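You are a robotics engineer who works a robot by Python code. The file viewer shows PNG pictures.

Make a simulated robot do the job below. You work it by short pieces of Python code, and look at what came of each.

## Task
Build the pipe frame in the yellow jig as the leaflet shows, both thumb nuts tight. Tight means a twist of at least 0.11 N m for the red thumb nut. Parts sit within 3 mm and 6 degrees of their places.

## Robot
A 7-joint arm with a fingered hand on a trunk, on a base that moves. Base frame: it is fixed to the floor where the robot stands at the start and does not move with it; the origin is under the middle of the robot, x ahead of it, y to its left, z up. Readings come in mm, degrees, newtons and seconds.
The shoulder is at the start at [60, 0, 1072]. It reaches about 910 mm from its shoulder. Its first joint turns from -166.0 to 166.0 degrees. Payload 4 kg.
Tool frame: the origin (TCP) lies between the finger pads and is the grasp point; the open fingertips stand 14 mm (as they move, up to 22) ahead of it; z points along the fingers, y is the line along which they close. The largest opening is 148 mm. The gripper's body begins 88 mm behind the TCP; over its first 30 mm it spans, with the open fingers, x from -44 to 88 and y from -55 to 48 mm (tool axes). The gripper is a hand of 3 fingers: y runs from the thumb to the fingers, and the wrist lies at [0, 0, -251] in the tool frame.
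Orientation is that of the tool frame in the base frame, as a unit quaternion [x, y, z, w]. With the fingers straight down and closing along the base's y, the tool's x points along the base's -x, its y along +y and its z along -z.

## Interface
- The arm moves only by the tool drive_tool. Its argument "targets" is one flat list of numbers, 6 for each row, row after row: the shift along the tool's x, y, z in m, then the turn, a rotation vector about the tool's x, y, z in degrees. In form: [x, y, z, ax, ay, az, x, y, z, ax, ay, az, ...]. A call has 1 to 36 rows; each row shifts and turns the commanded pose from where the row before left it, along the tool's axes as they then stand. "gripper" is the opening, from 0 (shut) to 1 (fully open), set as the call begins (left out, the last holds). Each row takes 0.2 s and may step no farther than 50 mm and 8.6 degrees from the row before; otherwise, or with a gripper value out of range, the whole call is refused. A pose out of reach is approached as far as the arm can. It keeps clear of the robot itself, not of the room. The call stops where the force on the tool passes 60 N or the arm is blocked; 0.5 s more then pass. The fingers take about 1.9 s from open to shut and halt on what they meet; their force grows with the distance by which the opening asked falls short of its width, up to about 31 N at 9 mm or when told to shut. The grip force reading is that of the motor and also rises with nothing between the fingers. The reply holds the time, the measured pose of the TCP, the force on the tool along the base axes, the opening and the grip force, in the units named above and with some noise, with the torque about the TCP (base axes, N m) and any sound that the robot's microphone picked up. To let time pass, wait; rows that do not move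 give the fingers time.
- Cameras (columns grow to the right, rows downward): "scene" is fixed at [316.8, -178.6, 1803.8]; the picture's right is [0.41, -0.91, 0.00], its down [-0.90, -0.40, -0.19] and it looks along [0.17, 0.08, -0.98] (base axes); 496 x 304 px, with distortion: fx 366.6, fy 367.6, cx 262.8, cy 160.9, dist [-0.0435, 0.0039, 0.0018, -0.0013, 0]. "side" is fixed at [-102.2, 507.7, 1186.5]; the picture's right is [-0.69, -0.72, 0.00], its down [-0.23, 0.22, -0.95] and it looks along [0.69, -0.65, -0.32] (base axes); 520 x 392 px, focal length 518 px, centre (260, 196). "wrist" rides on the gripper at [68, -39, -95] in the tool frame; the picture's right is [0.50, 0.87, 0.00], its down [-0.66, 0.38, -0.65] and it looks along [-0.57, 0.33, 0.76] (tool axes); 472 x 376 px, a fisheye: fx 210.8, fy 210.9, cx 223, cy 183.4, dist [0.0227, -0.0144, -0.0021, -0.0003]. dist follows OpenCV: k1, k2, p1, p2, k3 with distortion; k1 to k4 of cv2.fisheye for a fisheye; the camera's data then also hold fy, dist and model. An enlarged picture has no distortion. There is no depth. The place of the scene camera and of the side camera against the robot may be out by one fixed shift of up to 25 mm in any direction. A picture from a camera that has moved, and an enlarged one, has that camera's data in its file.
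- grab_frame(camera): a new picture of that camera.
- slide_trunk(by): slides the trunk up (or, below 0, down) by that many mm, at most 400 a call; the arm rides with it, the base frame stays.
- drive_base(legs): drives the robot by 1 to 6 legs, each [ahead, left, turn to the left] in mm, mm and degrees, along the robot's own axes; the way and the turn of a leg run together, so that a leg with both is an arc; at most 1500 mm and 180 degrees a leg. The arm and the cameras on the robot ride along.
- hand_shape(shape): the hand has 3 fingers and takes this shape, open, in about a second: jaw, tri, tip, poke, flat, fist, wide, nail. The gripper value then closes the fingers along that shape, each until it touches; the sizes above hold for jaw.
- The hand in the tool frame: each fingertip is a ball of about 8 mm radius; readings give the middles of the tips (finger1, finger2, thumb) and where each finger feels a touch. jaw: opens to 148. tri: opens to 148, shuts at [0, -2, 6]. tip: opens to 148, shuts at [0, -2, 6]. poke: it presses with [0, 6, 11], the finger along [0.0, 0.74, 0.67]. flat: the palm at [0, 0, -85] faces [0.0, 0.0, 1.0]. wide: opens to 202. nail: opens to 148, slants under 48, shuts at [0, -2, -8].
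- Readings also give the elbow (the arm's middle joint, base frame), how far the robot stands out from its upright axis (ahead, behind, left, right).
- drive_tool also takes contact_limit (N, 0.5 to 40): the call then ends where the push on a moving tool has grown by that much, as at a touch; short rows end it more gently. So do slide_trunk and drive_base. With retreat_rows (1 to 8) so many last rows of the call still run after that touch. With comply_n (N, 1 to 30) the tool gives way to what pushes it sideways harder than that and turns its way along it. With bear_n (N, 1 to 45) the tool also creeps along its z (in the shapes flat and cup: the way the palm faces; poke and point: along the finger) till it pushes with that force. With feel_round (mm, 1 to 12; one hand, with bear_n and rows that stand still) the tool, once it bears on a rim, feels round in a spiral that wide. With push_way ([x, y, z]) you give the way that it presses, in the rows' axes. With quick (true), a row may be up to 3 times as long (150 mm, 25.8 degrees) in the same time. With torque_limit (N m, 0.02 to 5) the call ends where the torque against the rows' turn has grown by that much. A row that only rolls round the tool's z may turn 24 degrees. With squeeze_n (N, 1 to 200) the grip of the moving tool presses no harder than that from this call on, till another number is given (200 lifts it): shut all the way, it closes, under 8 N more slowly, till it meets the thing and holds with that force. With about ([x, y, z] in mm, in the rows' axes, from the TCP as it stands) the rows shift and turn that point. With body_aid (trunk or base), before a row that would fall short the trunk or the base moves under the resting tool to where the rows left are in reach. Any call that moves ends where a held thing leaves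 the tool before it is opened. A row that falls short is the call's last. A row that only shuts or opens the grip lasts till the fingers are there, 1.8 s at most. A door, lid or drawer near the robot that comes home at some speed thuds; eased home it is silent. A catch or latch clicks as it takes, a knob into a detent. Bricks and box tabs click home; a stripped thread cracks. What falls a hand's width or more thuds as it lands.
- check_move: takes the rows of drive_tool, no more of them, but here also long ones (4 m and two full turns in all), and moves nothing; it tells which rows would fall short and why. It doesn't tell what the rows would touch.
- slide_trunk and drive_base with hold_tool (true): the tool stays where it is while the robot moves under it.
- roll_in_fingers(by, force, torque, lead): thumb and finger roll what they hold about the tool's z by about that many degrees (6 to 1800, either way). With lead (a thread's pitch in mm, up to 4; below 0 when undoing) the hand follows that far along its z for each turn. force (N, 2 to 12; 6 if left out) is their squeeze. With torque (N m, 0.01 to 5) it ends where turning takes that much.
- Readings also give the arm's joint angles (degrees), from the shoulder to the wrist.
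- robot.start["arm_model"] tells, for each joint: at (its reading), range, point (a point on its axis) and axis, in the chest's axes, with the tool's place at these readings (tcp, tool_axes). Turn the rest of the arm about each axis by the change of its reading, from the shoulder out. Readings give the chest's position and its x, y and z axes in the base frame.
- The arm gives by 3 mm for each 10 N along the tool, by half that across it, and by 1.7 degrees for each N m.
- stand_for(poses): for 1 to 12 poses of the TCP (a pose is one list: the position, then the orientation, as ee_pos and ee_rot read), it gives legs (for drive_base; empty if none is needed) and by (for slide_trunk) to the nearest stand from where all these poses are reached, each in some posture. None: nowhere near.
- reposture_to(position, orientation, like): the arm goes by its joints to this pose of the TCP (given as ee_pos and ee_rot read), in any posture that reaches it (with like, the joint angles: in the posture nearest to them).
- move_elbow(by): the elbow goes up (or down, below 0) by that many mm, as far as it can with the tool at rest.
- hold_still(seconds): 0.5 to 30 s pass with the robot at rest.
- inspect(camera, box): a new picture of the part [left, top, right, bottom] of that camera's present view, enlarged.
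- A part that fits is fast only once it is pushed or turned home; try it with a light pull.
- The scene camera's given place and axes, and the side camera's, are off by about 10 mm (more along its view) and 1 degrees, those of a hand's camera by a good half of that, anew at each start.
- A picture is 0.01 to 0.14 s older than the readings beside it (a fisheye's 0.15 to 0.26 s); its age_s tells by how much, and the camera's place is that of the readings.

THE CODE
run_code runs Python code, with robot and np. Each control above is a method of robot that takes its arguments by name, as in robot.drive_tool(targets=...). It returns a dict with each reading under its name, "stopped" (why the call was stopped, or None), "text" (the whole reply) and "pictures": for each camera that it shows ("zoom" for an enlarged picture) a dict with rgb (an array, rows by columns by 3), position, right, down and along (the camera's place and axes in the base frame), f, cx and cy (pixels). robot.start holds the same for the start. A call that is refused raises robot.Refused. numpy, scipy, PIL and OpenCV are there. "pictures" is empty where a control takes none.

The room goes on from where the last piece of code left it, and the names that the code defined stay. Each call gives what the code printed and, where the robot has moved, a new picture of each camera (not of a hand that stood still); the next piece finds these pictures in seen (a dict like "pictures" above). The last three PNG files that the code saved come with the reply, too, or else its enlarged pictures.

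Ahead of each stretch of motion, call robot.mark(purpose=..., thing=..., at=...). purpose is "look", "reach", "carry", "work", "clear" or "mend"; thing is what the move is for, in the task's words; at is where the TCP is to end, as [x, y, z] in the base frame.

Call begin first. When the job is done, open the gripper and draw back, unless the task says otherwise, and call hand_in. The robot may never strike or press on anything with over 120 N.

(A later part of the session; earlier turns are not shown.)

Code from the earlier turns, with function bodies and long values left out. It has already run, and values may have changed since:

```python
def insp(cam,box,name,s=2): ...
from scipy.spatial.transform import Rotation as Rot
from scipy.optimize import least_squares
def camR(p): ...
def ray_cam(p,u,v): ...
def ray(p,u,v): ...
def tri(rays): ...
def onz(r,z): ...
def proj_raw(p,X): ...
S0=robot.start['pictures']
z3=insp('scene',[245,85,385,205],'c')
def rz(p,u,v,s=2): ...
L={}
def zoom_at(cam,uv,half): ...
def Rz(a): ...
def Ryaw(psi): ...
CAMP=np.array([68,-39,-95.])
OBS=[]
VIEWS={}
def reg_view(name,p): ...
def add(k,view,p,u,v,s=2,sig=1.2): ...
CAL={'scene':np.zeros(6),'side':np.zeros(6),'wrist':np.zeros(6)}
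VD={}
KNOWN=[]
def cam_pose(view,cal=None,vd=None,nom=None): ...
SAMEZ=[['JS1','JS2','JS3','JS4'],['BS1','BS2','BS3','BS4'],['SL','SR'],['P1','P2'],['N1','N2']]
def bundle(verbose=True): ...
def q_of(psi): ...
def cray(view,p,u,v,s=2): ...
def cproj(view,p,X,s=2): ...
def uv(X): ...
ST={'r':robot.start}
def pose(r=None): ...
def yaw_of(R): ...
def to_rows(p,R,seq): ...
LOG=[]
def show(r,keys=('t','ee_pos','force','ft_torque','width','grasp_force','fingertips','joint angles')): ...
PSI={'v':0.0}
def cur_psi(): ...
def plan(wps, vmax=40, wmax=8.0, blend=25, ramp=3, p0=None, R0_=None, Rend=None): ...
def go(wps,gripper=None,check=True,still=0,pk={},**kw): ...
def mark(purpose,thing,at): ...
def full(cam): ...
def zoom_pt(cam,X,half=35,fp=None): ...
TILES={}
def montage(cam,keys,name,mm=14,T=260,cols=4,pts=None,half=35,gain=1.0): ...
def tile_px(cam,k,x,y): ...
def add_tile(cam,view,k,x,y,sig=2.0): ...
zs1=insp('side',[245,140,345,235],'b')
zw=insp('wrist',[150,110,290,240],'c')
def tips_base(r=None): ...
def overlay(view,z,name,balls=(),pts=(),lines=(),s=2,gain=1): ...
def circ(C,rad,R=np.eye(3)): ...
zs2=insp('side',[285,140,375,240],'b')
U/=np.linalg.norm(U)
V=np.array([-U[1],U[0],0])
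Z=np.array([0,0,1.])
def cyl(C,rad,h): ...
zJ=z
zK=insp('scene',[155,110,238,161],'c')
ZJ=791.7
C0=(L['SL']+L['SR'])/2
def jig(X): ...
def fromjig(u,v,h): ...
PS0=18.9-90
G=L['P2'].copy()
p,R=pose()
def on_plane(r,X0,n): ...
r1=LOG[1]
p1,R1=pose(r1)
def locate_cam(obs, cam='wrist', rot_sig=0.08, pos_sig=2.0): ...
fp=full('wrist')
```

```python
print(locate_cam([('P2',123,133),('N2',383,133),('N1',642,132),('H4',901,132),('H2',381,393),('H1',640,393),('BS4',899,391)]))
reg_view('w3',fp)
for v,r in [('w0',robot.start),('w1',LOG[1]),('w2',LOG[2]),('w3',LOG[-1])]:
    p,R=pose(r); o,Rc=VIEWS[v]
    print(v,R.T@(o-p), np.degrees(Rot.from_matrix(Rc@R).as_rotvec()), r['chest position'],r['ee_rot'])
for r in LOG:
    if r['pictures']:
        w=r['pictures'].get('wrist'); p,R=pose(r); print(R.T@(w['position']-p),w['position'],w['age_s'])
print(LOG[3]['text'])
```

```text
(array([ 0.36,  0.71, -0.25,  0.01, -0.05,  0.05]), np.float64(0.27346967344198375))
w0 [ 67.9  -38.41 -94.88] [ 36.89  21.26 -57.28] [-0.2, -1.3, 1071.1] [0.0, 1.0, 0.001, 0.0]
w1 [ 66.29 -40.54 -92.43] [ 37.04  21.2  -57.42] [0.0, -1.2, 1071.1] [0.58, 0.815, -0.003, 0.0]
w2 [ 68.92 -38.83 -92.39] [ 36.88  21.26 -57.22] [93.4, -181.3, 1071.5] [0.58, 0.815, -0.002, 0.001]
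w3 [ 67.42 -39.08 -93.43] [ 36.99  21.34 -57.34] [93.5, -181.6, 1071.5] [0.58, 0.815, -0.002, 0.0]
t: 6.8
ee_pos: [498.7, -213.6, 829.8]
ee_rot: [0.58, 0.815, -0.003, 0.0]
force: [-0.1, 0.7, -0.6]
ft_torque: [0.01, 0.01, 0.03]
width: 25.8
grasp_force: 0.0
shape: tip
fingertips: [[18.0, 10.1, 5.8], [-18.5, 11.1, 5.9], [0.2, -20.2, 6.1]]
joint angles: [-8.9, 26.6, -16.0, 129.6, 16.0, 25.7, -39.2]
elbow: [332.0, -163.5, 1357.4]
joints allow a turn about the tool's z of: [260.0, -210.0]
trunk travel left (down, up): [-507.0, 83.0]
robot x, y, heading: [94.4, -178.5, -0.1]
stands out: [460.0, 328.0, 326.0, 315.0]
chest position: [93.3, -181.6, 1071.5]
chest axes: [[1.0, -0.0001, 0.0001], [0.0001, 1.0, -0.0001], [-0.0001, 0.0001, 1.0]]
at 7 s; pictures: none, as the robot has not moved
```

```python
RM=Rot.from_rotvec(np.radians([36.95,21.26,-57.31])).as_matrix()  # tool -> nominal camera
def tool_of(view=None,p=None):
    if p is not None: o,Rc=np.array(p['position'],float),Rot.from_matrix(camR(p)).as_matrix()
    else: o,Rc=VIEWS[view]
    R=Rc.T@RM; return o-R@CAMP,R
for k,x,y,s in [('P2',123,133,1),('N2',383,133,1.5),('N1',642,132,1.5),('H4',901,132,1.5),('H2',381,393,2),('H1',640,393,2),('BS4',899,391,2)]:
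    add_tile('wrist','w3',k,x,y,s)
KNOWN.clear()
TOOLOBS=[]  # (point in tool frame, ray in wrist camera, sigma)
t1=[np.array(t) for t in [(20.05,11.2,6),(-20.05,11.2,6),(0,-23.2,6)]]
t1=[np.array(t) for t in [(19.8,11.2,6),(-19.8,11.2,6),(0,-23.0,6)]]
for X,px in zip(t1,[(683,385),(460,666),(209,378)]): TOOLOBS.append((X,ray_cam(zw,px[0]/2,px[1]/2),5e-3))
def tb_of(view,tips): p,R=tool_of(view); return [p+R@t for t in tips]
for X,px in zip(tb_of('w1',t1),[(402,678),(487,600),(624,666)]): KNOWN.append((X,'side',ray_cam(zs1,px[0]/2,px[1]/2),1.5e-3))
for X,px in zip(tb_of('w2',t1),[(375,341),(437,293),(545,333)]): KNOWN.append((X,'side',ray_cam(zs2,px[0]/2,px[1]/2),1.5e-3))
def wrist_in_tool(cal=None):
    c=(cal or CAL)['wrist']; return CAMP+RM.T@c[:3], Rot.from_rotvec(np.radians(c[3:])).as_matrix()@RM
import inspect as _i
def bundle(verbose=True):
    ks=sorted({o[0] for o in OBS}); wv=sorted({o[1] for o in OBS if o[1] not in('scene','side')})
    x0=np.concatenate([CAL['scene'],CAL['side'],CAL['wrist']]+[VD.get(w,np.zeros(6)) for w in wv]+[L[k] for k in ks])
    def unpack(x):
        cal={'scene':x[:6],'side':x[6:12],'wrist':x[12:18]}
        vd={w:x[18+6*i:24+6*i] for i,w in enumerate(wv)}
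        n=18+6*len(wv); P={k:x[n+3*i:n+3*i+3] for i,k in enumerate(ks)}
        return cal,vd,P
    def res(x):
        cal,vd,P=unpack(x); r=[]
        cp={v:cam_pose(v,cal,vd) for v in VIEWS}
        for k,v,d,s in OBS:
            o,R=cp[v]; c=R@(P[k]-o); c=c/np.linalg.norm(c); r.append((c-d)/s)
        for X,v,d,s in KNOWN:
            o,R=cp[v]; c=R@(X-o); c=c/np.linalg.norm(c); r.append((c-d)/s)
        o,R=wrist_in_tool(cal)
        for X,d,s in TOOLOBS:
            c=R@(X-o); c=c/np.linalg.norm(c); r.append((c-d)/s)
        r.append(cal['scene']/[15,15,18,1,1,1]);r.append(cal['side']/[15,15,15,1,1,1]);r.append(cal['wrist']/[4,4,5,.6,.6,.6])
        for w in wv: r.append(vd[w]/[.6,.6,.6,.1,.1,.1])
        for g in SAMEZ:
            zz=np.array([P[k][2] for k in g if k in P]); r.append((zz-zz.mean())/0.15)
        return np.concatenate(r)
    s=least_squares(res,x0,loss='soft_l1',f_scale=2.0)
    cal,vd,P=unpack(s.x); CAL.update(cal);VD.update(vd);L.update(P)
    cov=np.linalg.inv(s.jac.T@s.jac); sg=np.sqrt(np.diag(cov)); c2,v2,P2=unpack(sg)
    if verbose:
        for c in CAL: print(c,CAL[c],'+-',c2[c])
        for w in wv[-6:]: print(w,VD[w])
        for k in ks:
            if k[0] in 'SPN' or verbose>1: print(k,L[k],'+-',P2[k])
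        rr=res(s.x)[:3*len(OBS)].reshape(-1,3); e=np.linalg.norm(rr,axis=1)
        print('rms',np.sqrt((e**2).mean()),[(OBS[i][0],OBS[i][1],float(round(e[i],1))) for i in np.argsort(-e)[:5]])
bundle()
def vtool(view):
    o,Rc=cam_pose(view); ot,Rt=wrist_in_tool(); R=Rc.T@Rt; return o-R@ot,R
print(vtool('w3')[0],yaw_of(vtool('w3')[1]))
pv,Rv=vtool('w3')
t3=[np.array(t) for t in [(18.1,10.4,6),(-18.1,10.4,6),(0,-20.9,6)]]
zw3=insp('wrist',[160,120,280,240],'b')
overlay('w3',zw3,'b',balls=[(pv+Rv@t,8) for t in t3],pts=[pv+Rv@t for t in t3]+[L['P2']])
zs3=insp('side',[275,175,345,245],'a')
overlay('side',zs3,'a',balls=[(pv+Rv@t,8) for t in t3],pts=[pv+Rv@t for t in t3]+[L['P2']])
```

```text
scene [ 3.99 -1.07 -1.57 -0.31 -0.38  0.5 ] +- [5.38 4.87 2.63 0.32 0.26 0.15]
side [ 8.52  3.69 -5.55  0.17 -0.16 -0.12] +- [2.71 2.27 1.74 0.07 0.15 0.09]
wrist [ 3.91 -3.63  9.35  0.42  0.26 -0.26] +- [0.4  0.39 1.08 0.09 0.12 0.13]
w0 [ 0.04 -0.12 -0.08 -0.01  0.04 -0.05]
w1 [ 0.04  0.02 -0.05 -0.    0.04  0.06]
w2 [-0.   -0.24  0.16  0.   -0.03 -0.08]
w3 [ 0.27  0.7  -0.06  0.02 -0.07  0.04]
N1 [ 567.31 -243.38  808.02] +- [0.68 0.77 0.73]
N2 [ 515.37 -261.08  808.02] +- [0.63 0.69 0.73]
P1 [ 552.2  -199.08  801.06] +- [0.7  0.77 0.74]
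P2 [ 500.2  -216.87  801.06] +- [0.61 0.65 0.73]
SL [463.33 164.76 822.12] +- [1.27 1.2  0.87]
SR [512.68  21.49 822.09] +- [1.01 0.9  0.87]
rms 0.4471904026960194 [('H4', 'scene', 1.2), ('H2', 'scene', 1.2), ('SR', 'side', 0.9), ('P1', 'scene', 0.8), ('BS1', 'w0', 0.8)]
[ 499.51 -213.55  828.39] -70.84748834543144
at 7 s; pictures: b.png, a.png
```

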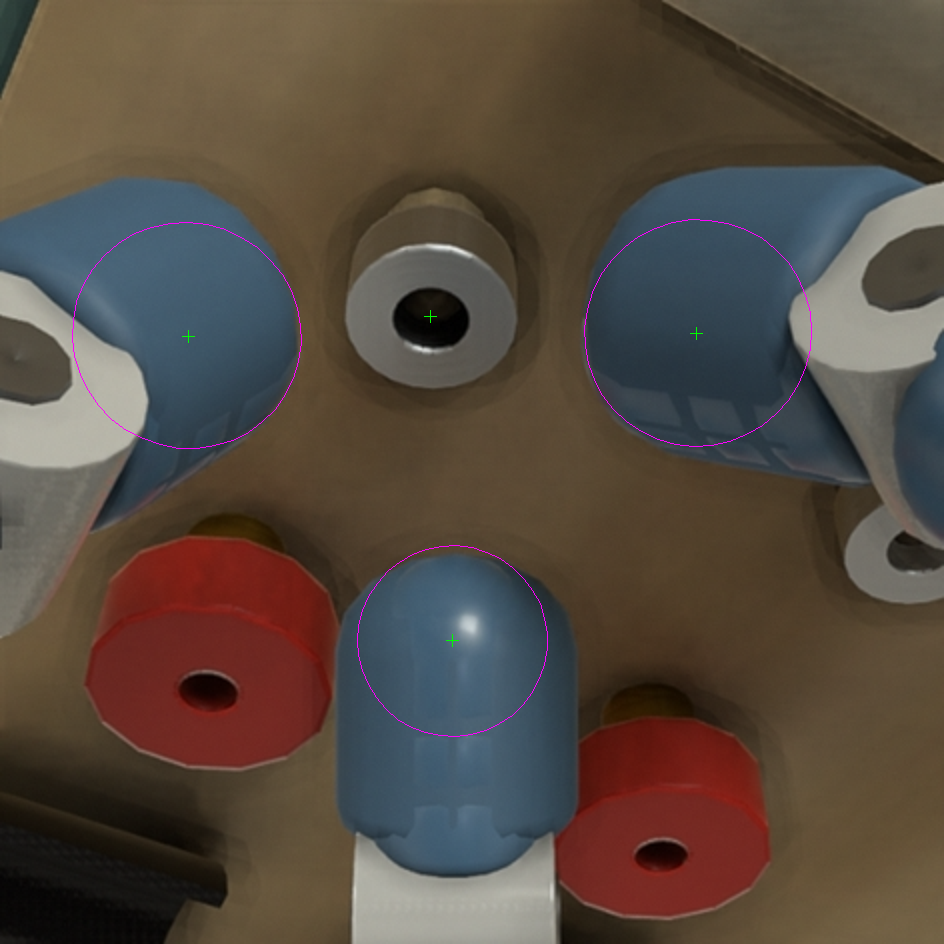

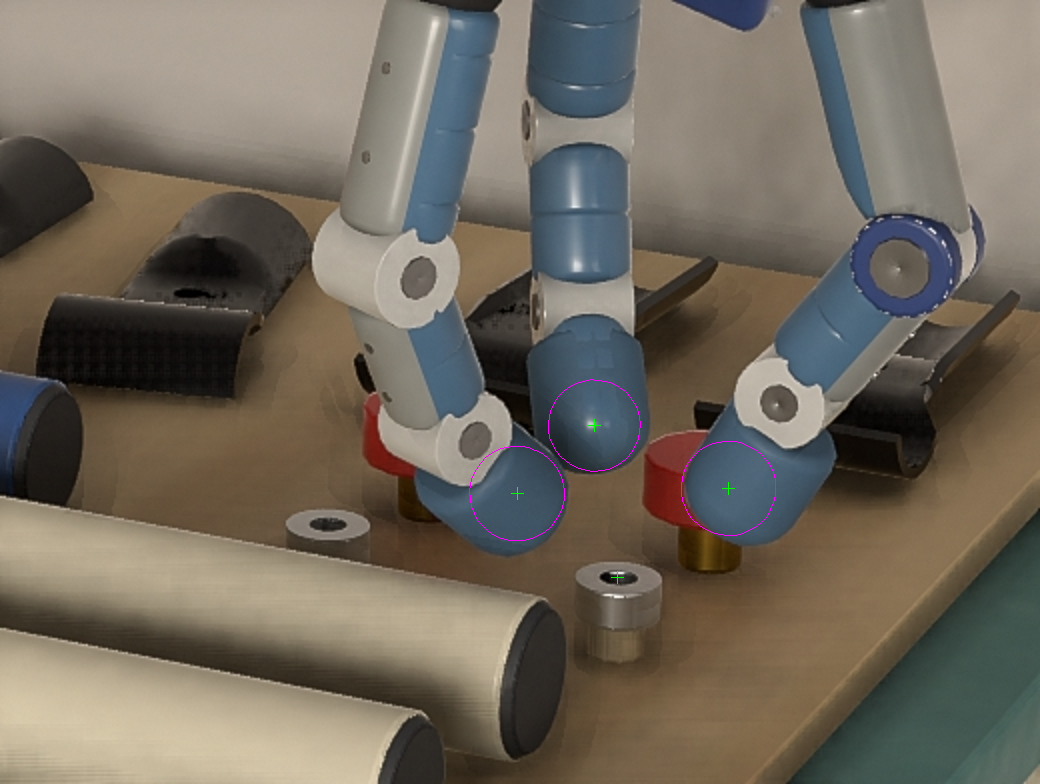

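```python
ZJ=L['JS1'][2]-0.45;ZB=L['BS1'][2]-0.3
def setjig():
    global U,V,C0
    U=L['SR']-L['SL'];U[2]=0;U/=np.linalg.norm(U);V=np.array([-U[1],U[0],0])
    C0=(L['SL']+L['SR'])/2; C0[2]=ZJ
setjig()
def ee(r=None):
    r=r or ST['r']; return np.array(r['ee_pos'],float),Rot.from_quat(r['ee_rot']).as_matrix()
def pose(r=None):
    if r is not None: return ee(r)
    return tool_of(p=full('wrist'))
def show(r):
    ST['r']=r; LOG.append(r)
    p,R=pose(); tilt=np.degrees(np.arccos(np.clip(-R[2,2],-1,1)))
    skip=('ee_rot','shape','elbow','trunk travel','robot x','stands out','chest','joints allow')
    print(' | '.join(l for l in r['text'].split('\n') if not l.startswith(skip)),'| CAMTOOL',p,'yaw %.2f tilt %.2f'%(yaw_of(R),tilt),'| stopped:',r['stopped'])
    return r
G=L['P2']+[0,0,2.9]
d=np.array([0.4,0.65,0.05])
mark('reach','first spacer',G)
r=go([(G-d+[0,0,14],PS0),(G-d,PS0)],gripper=21/148,still=2,pk=dict(vmax=6,ramp=2,blend=5),contact_limit=4)
print(G-d)
zw4=insp('wrist',[175,135,265,225],'b')
pv,Rv=pose(); overlay('wx',zw4,'b',pts=[L['P2']],lines=[circ(pv+Rv@[0,0,2.9],7.5)])
zs4=insp('side',[285,190,345,245],'a')
```

```text
8 rows
t: 9.0 | ee_pos: [500.6, -217.1, 804.5] | force: [0.9, 0.1, 0.4] | mean force: [-0.31, 0.32, 0.1] | ft_torque: [-0.01, 0.01, 0.0] | width: 20.0 | grasp_force: 0.1 | fingertips: [[16.0, 9.3, 5.7], [-15.9, 9.4, 6.2], [-0.2, -18.4, 6.4]] | joint angles: [-4.9, 30.4, -12.8, 129.3, 18.7, 22.1, -42.3] | CAMTOOL [ 499.78 -218.67  803.82] yaw -71.48 tilt 0.38 | stopped: None
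[ 499.8  -217.52  803.91]
at 9 s; pictures: scene, wrist, side, b.png, a.png
```

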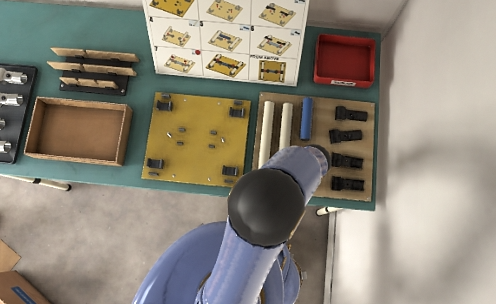

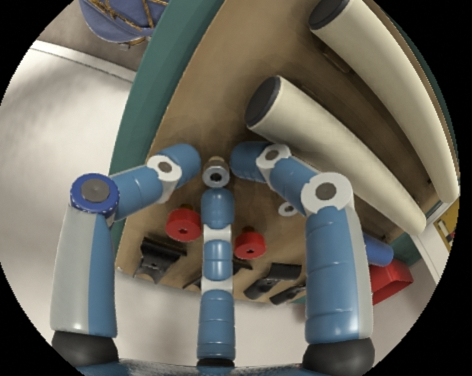

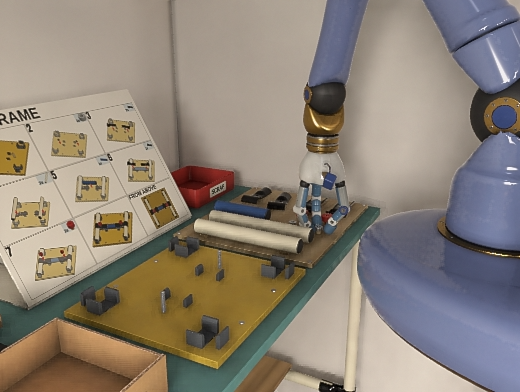

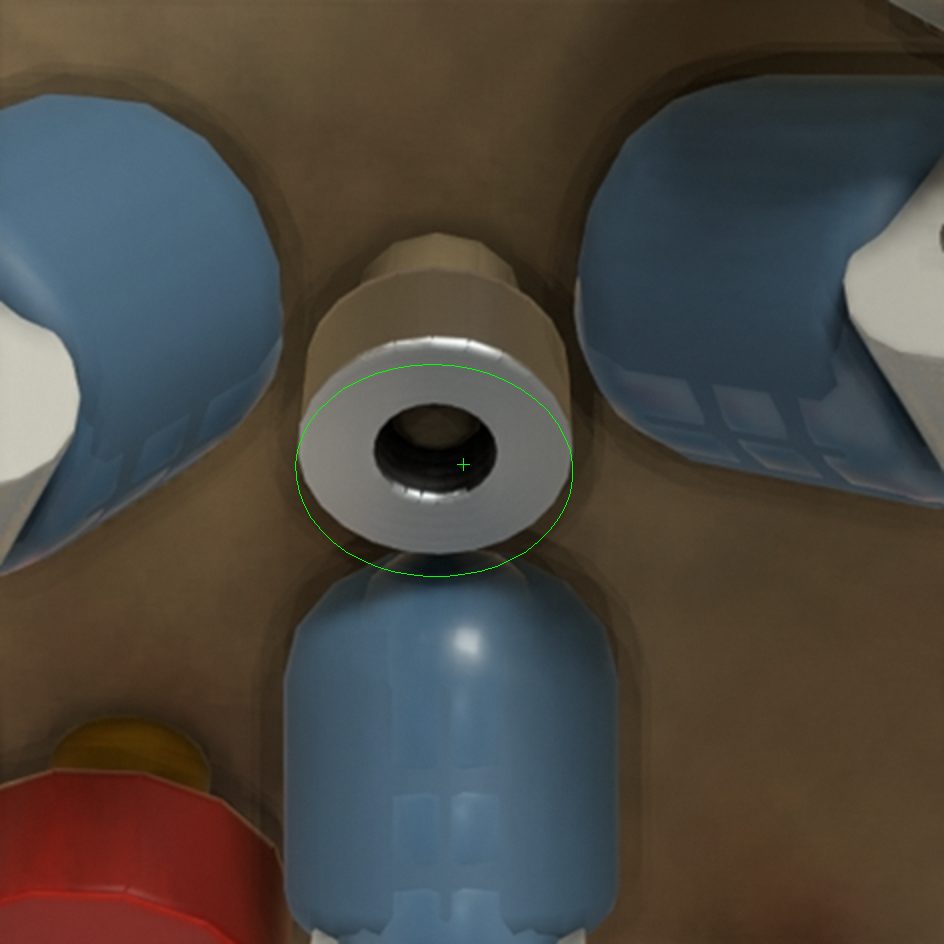

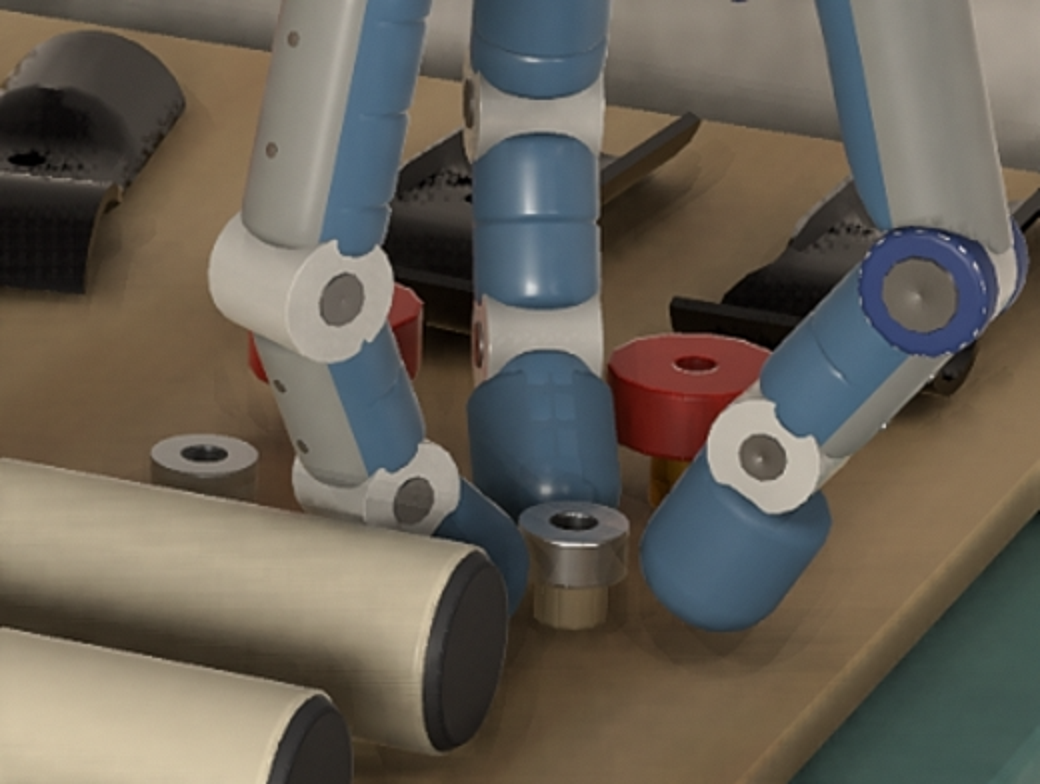

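```python
def tray(z,u,v,s=2):
    o,R=wrist_in_tool(); return o,R.T@ray_cam(z,u/s,v/s)
def tproj(z,X,s=2):
    o,R=wrist_in_tool(); q=dict(z); q['position']=o;q['right'],q['down'],q['along']=R
    return proj_raw(q,X)*s
print(onz(tray(zw4,435,447),2.9),onz(tray(zw4,435,447),4))
r=show(robot.drive_tool(targets=[0]*6*2,gripper=0,squeeze_n=8))
zw5=insp('wrist',[175,135,265,225],'b')
zs5=insp('side',[285,190,345,245],'a')
```

```text
[ 1.75 -0.91  2.9 ] [ 0.93 -0.5   4.  ]
t: 10.1 | ee_pos: [500.6, -217.2, 804.7] | force: [-0.4, -0.5, -0.6] | mean force: [0.03, -0.1, 0.2] | ft_torque: [0.0, 0.02, -0.04] | width: 10.9 | grasp_force: 7.4 | fingertips: [[11.3, 6.6, 6.2], [-11.2, 5.2, 6.3], [-0.5, -12.6, 4.4]] | touch: [[6.4, 4.2, 6.2], [-5.9, 3.9, 5.2], [2.6, -7.1, 4.7]] | joint angles: [-4.9, 30.4, -12.8, 129.3, 18.7, 22.0, -42.3] | CAMTOOL [ 499.84 -218.77  803.96] yaw -71.48 tilt 0.39 | stopped: None
at 10 s; pictures: scene, wrist, side, b.png, a.png
```

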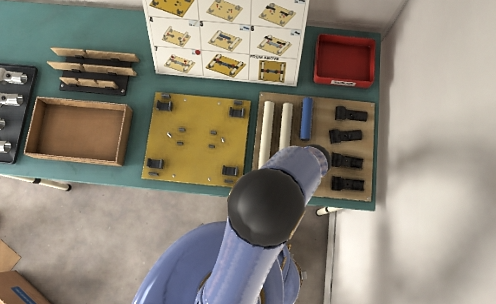

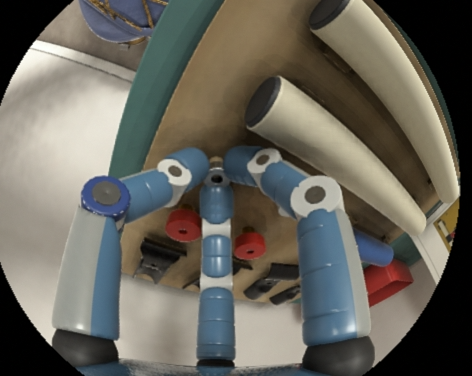

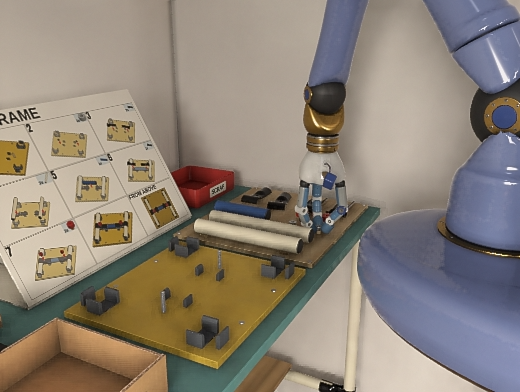

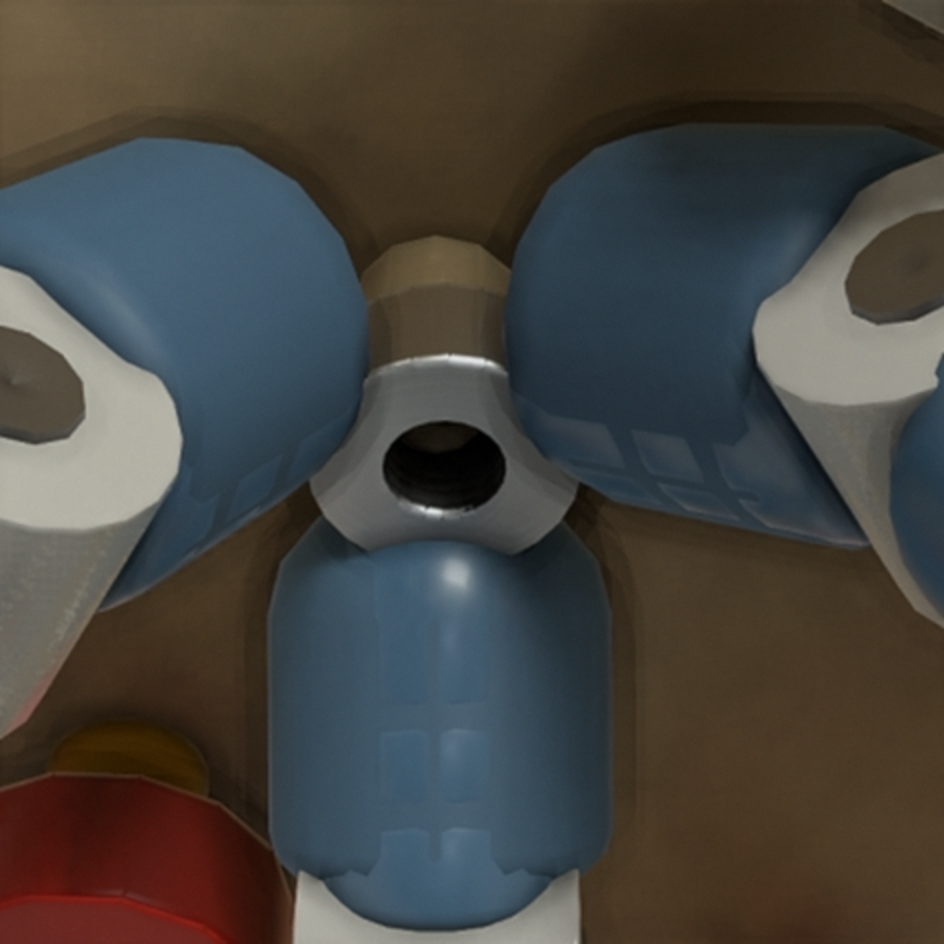

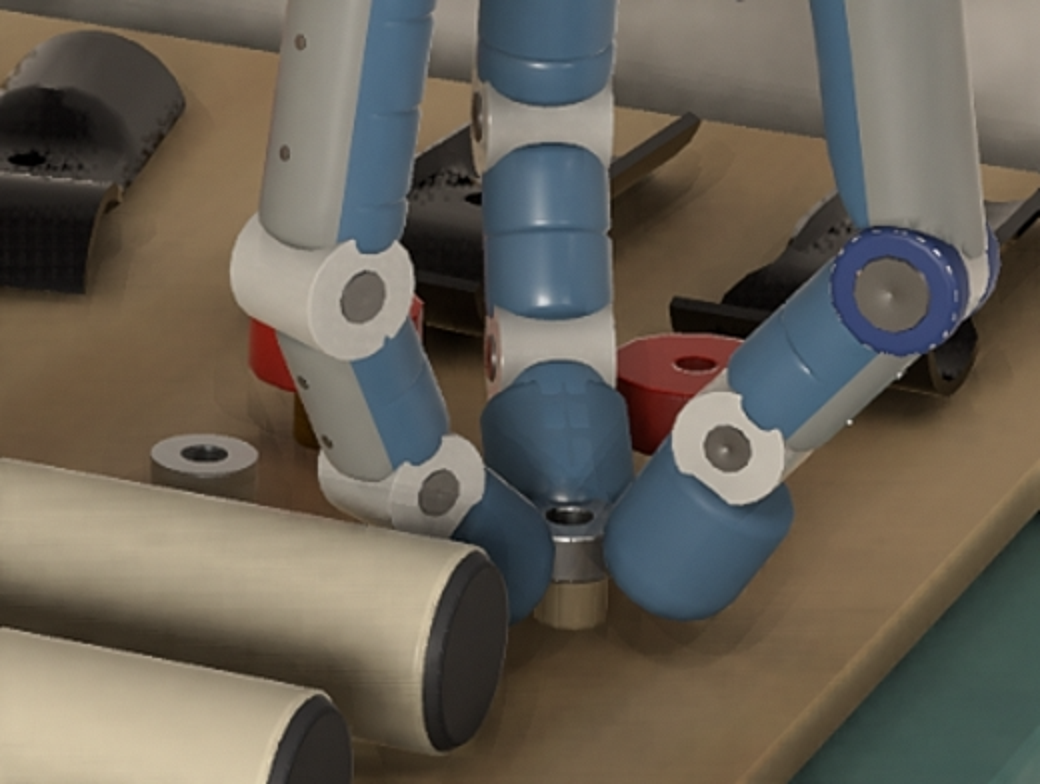

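```python
p,R=pose()
H=L['SL']+[0,0,12+9.7]
mark('carry','first spacer',L['SL']+[0,0,-15])
r=go([(p+[0,0,14],PS0)],pk=dict(vmax=8,ramp=2))
r=go([([p[0],p[1],872],PS0),([H[0],H[1],872],PS0-30),(H,PS0-30)],still=2,pk=dict(blend=45))
def look(name_w='b',name_s='a',X=None,hw=45,hs=26,cw=(220,175)):
    global zw,zs
    zw=insp('wrist',[cw[0]-hw,cw[1]-hw,cw[0]+hw,cw[1]+hw],name_w)
    if X is None: X=pose()[0]+[0,0,-10]
    c=cproj('side',S0['side'],X,s=1).round().astype(int)
    zs=insp('side',[int(c[0]-hs*4//3),int(c[1]-hs),int(c[0]+hs*4//3),int(c[1]+hs)],name_s)
look()
```

```text
3 rows
t: 11.2 | ee_pos: [500.8, -219.2, 821.6] | force: [-0.3, 0.2, 0.3] | ft_torque: [-0.05, 0.0, 0.0] | width: 11.0 | grasp_force: 7.5 | fingertips: [[11.3, 6.6, 6.2], [-9.8, 5.7, 4.9], [-0.5, -12.6, 4.4]] | touch: [[7.5, 4.4, 6.1], [-5.0, 3.3, 5.5], [2.4, -6.7, 4.8]] | joint angles: [-7.0, 28.1, -14.9, 129.3, 16.6, 24.3, -40.6] | CAMTOOL [ 499.76 -219.5   818.58] yaw -70.94 tilt 0.28 | stopped: None
16 rows
t: 13.4 | ee_pos: [482.9, -27.0, 875.7] | force: [-0.1, 0.8, -0.8] | ft_torque: [-0.03, 0.04, 0.0] | width: 0.0 | grasp_force: 1.8 | fingertips: [[7.5, 3.8, 6.8], [-7.6, 3.5, 6.8], [-0.6, -9.5, 5.9]] | joint angles: [-42.7, 21.8, -20.1, 125.3, 12.6, 35.2, 9.9] | stopped in row 9: the held thing left the tool; the commanded pose is now the measured one | CAMTOOL [482.06 -28.44 873.14] yaw -86.35 tilt 0.50 | stopped: stopped in row 9: the held thing left the tool; the commanded pose is now the measured one
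at 13 s; pictures: scene, wrist, side, b.png, a.png
```

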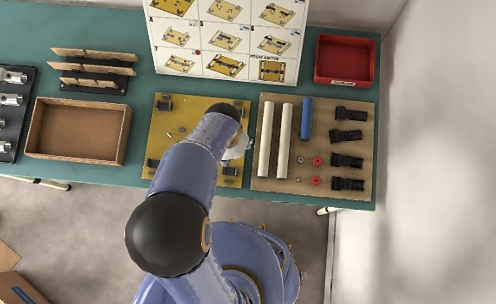

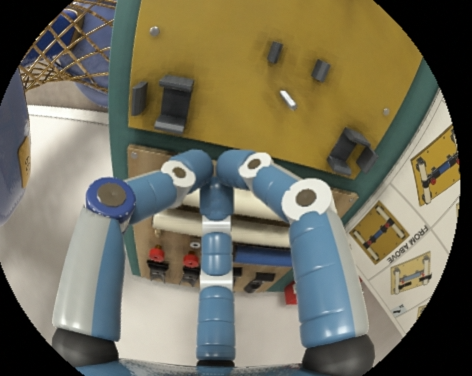

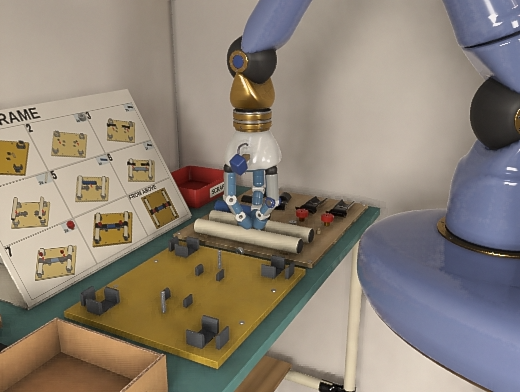

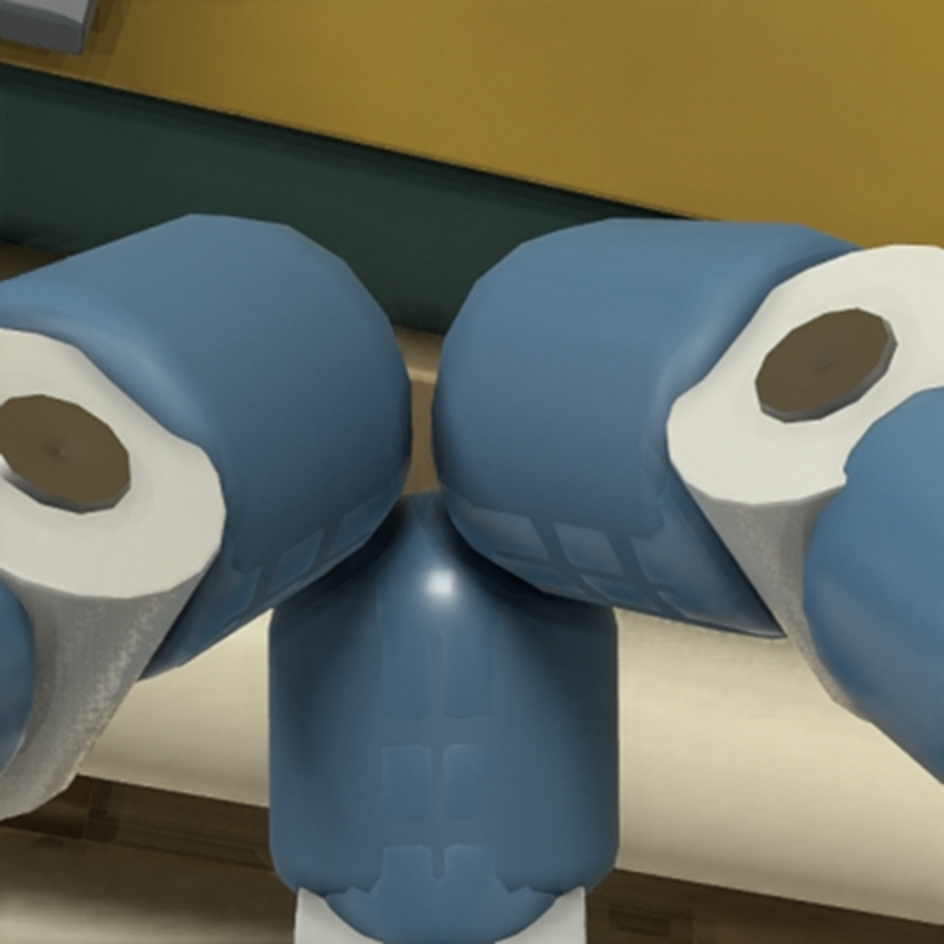

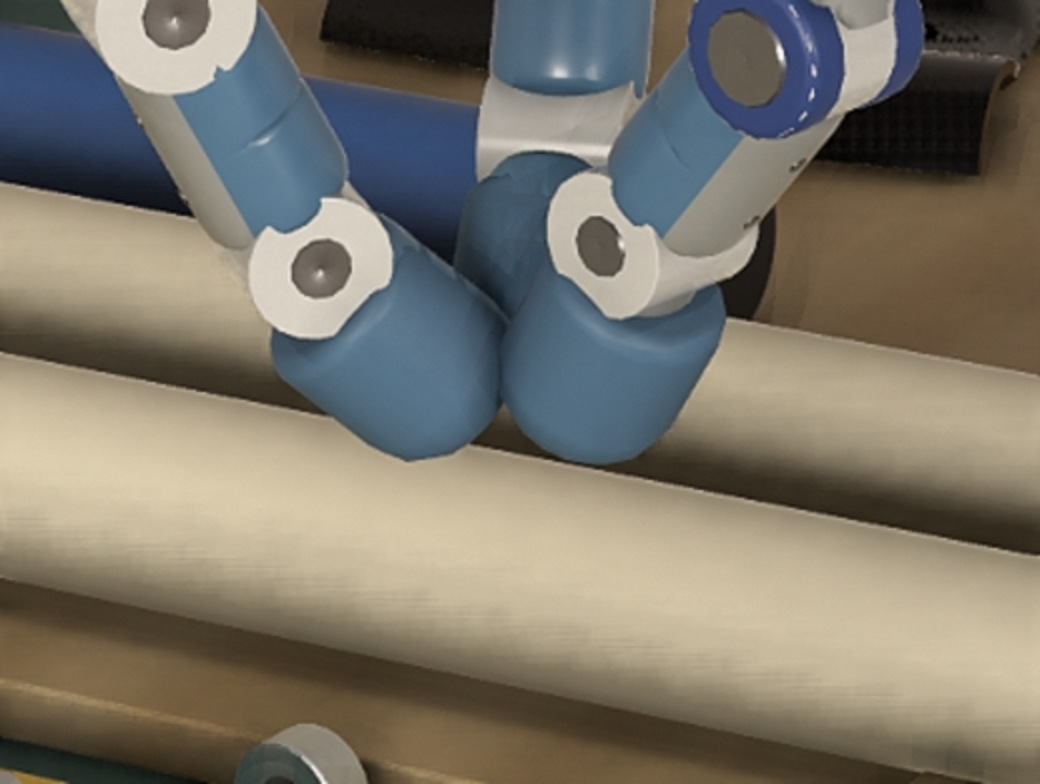

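```python
zs=insp('side',[222,237,262,267],'a')
zc=insp('scene',[215,115,298,166],'b')
zw=insp('wrist',[170,110,300,200],'c')
```

```text
at 13 s; pictures: a.png, b.png, c.png
```

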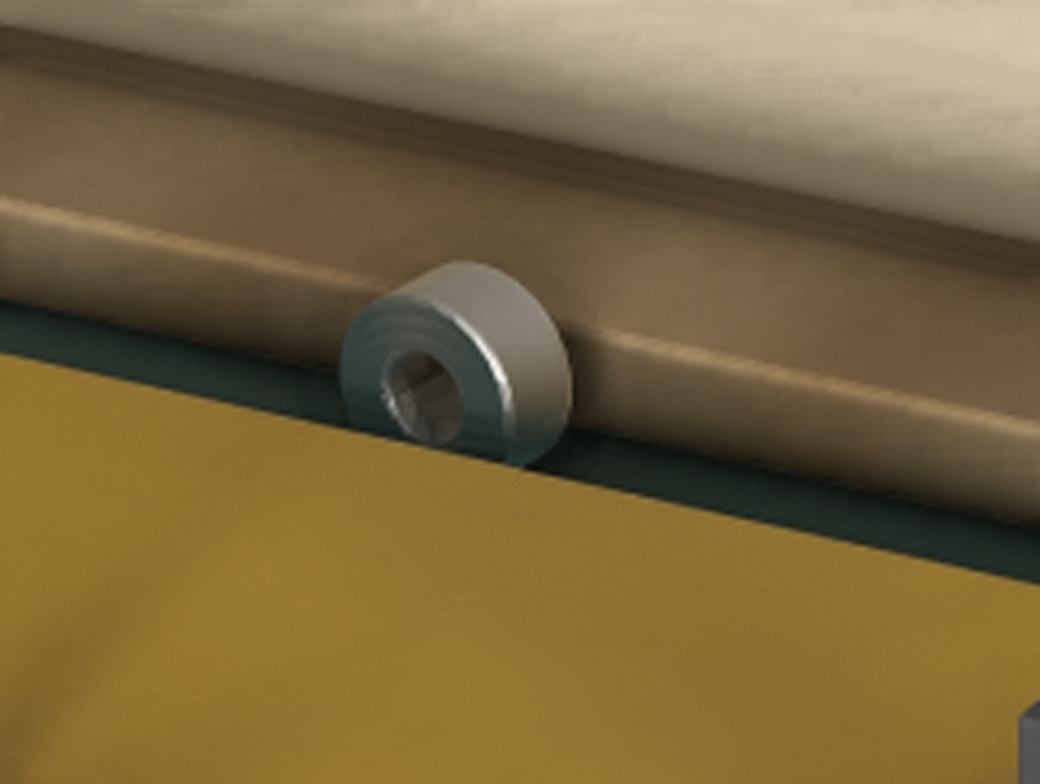

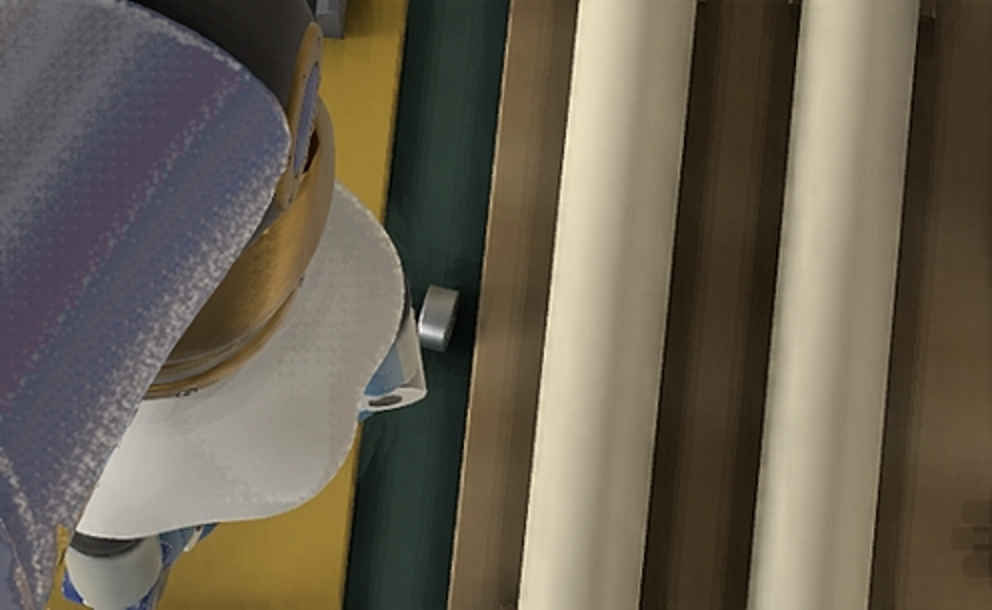

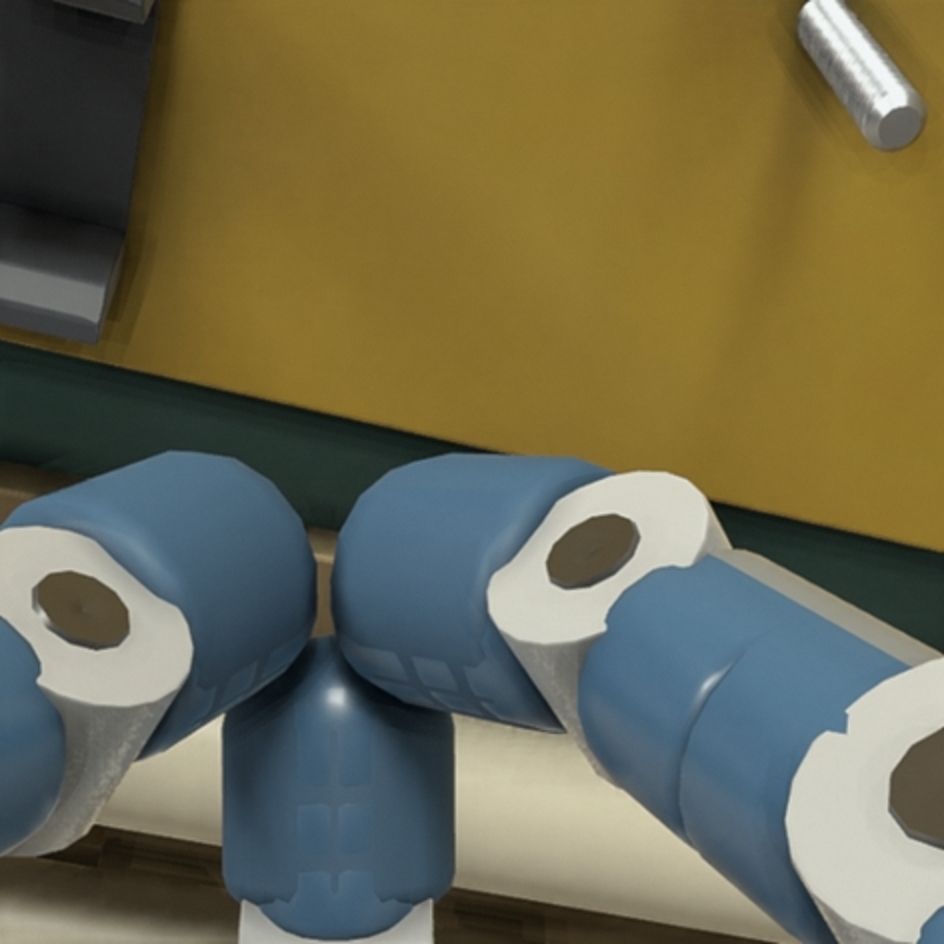

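```python
X,e=tri([cray('side',zs,457,372),cray('scene',zc,439,318)]); print('spacer',uv(X),e); FALL=X
for nm,px,z in [('jig edge',(405,20),ZJ),('jig edge',(346,600),ZJ),('board edge',(512,10),ZB),('board edge',(449,600),ZB),('pipe1 L',(578,10),803),('pipe1 R',(697,10),803),('pipe1 L',(520,600),803),('pipe1 R',(640,600),803),('sp',(431,286),X[2]),('sp',(460,289),X[2]),('sp',(419,347),X[2]),('sp',(447,351),X[2])]:
    print(nm,uv(onz(cray('scene',zc,*px),z)))
zf_=insp('scene',[215,62,298,113],'a')
zn_=insp('scene',[205,160,288,211],'b')
zn2=insp('side',[270,245,340,300],'c')
for nm,px,z in [('jig far corner',(166,83),ZJ),('jig near corner',(121,521),ZJ),('board far',(217,37),ZB),('board near',(165,531),ZB),('leaflet',(399,9),778),('leaflet',(302,2),778),('table edge',(100,557),778),('table edge',(600,600),778)]:
    print(nm,uv(onz(cray('scene',z3,*px),z)))
print(ZJ,ZB,uv(L['SL']),uv(L['SR']),uv(L['P1']),uv(L['N1']))
```

```text
spacer [226.55 499.23 786.73] [np.float64(0.09424072125474904), np.float64(0.09424072125459301)]
jig edge [210.95 571.64 789.61]
jig edge [211.8  428.43 789.61]
board edge [236.36 577.45 787.3 ]
board edge [235.84 431.21 787.3 ]
pipe1 L [252.62 573.85 803.  ]
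pipe1 R [280.9  576.64 803.  ]
pipe1 L [252.85 429.92 803.  ]
pipe1 R [280.6  432.63 803.  ]
sp [223.81 506.99 786.73]
sp [230.79 506.93 786.73]
sp [222.49 491.76 786.73]
sp [229.24 491.43 786.73]
jig far corner [210.46 619.54 789.61]
jig near corner [211.74 365.48 789.61]
board far [236.84 651.23 787.3 ]
board near [236.21 362.6  787.3 ]
leaflet [341.07 682.81 778.  ]
leaflet [284.03 681.53 778.  ]
table edge [201.62 345.88 778.  ]
table edge [478.21 348.82 778.  ]
789.6143085533971 787.3008639438976 [ -4.85 491.72 822.12] [146.67 491.72 822.09] [368.09 457.24 801.06] [414.9  457.09 808.02]
at 13 s; pictures: a.png, b.png, c.png
```

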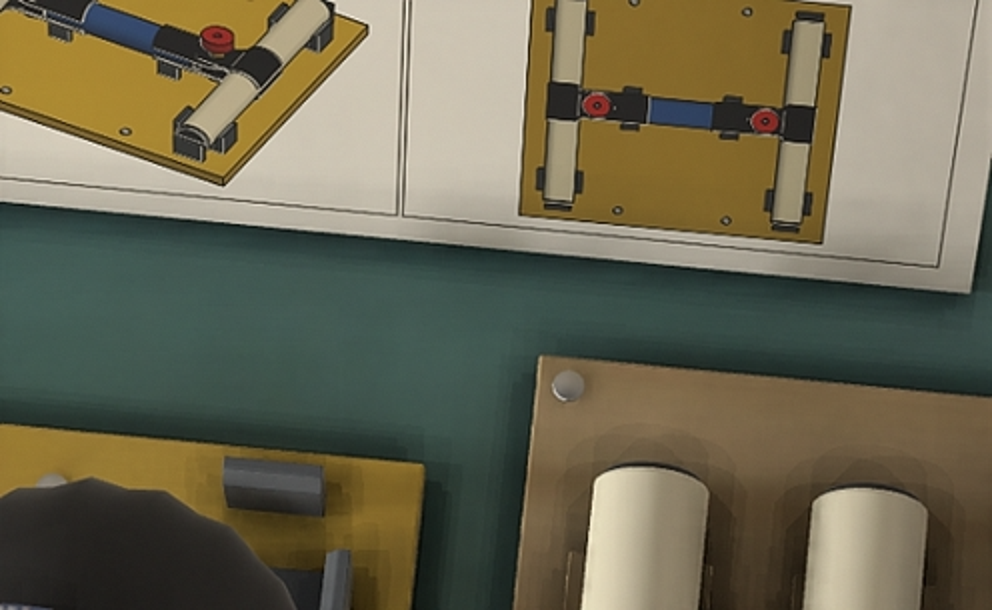

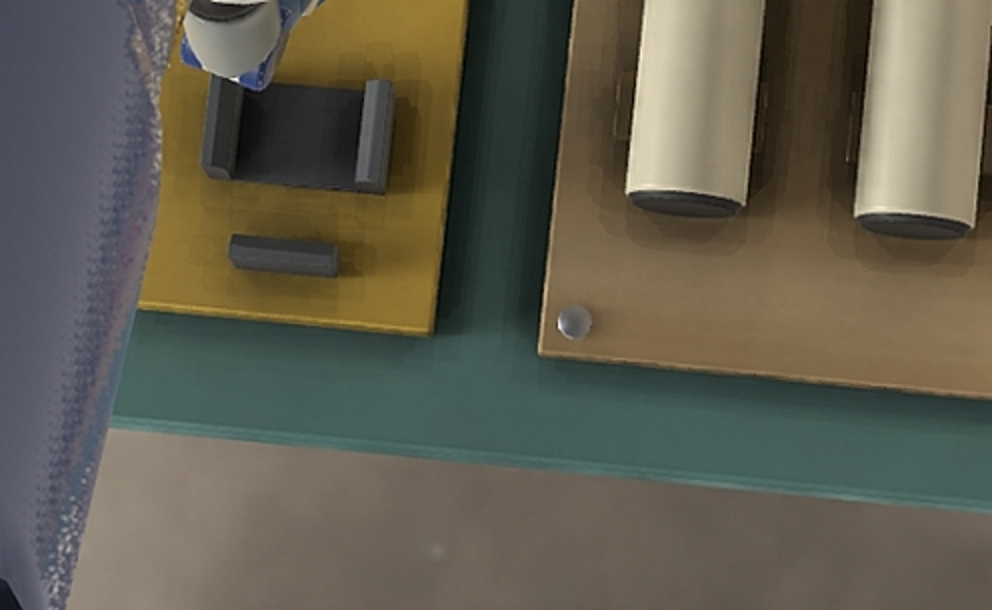

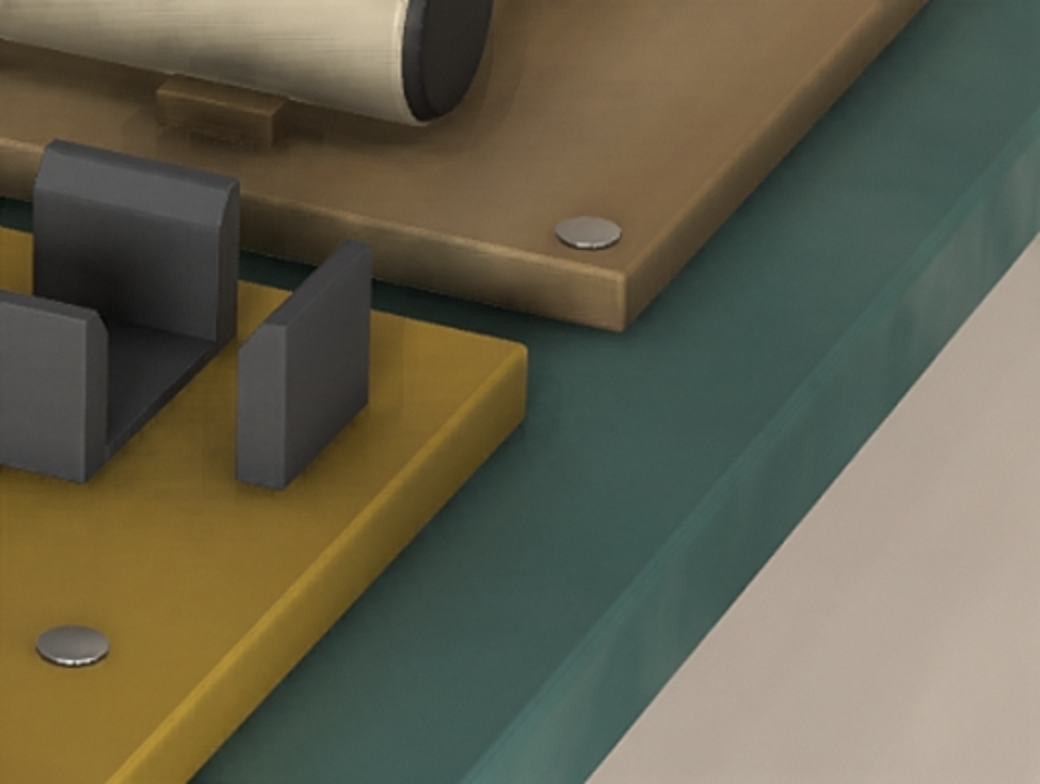

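```python
PSI['v']=-86
G=L['P1']+[0,0,2.9]
mark('reach','second spacer',G)
show(robot.hand_shape(shape='jaw'))
r=go([([G[0],G[1],872],PS0),(G+[0,0,26],PS0)],gripper=22/148,still=3,pk=dict(blend=40,vmax=32))
look(hw=60,hs=42,X=pose()[0]+[0,0,10])
montage('wrist',['P1','N2','N1','H4','H3','H2','H1','BS4'],'c',mm=16,gain=1.2)
```

```text
t: 14.4 | ee_pos: [483.9, -28.1, 876.3] | force: [0.3, -0.9, -0.2] | ft_torque: [-0.01, 0.01, 0.04] | width: 141.1 | grasp_force: 0.0 | fingertips: [[68.6, 39.5, 6.4], [-67.7, 37.8, 7.8], [-0.7, -79.3, 8.9]] | joint angles: [-42.7, 21.8, -20.1, 125.3, 12.5, 35.2, 9.8] | CAMTOOL [482.87 -26.21 873.19] yaw -86.28 tilt 0.45 | stopped: None
12 rows
t: 17.4 | ee_pos: [554.1, -198.9, 832.1] | force: [0.8, -0.2, -0.5] | mean force: [0.04, -0.16, -0.05] | ft_torque: [0.02, -0.01, -0.02] | width: 22.9 | grasp_force: 0.0 | fingertips: [[14.1, 8.1, 5.5], [-14.0, 7.5, 4.9], [-0.9, -19.6, 4.7]] | joint angles: [-9.8, 31.6, -14.7, 118.2, 14.9, 32.1, -34.7] | CAMTOOL [ 554.37 -199.01  831.35] yaw -70.88 tilt 0.18 | stopped: None
at 17 s; pictures: scene, wrist, side, b.png, a.png, c.png
```

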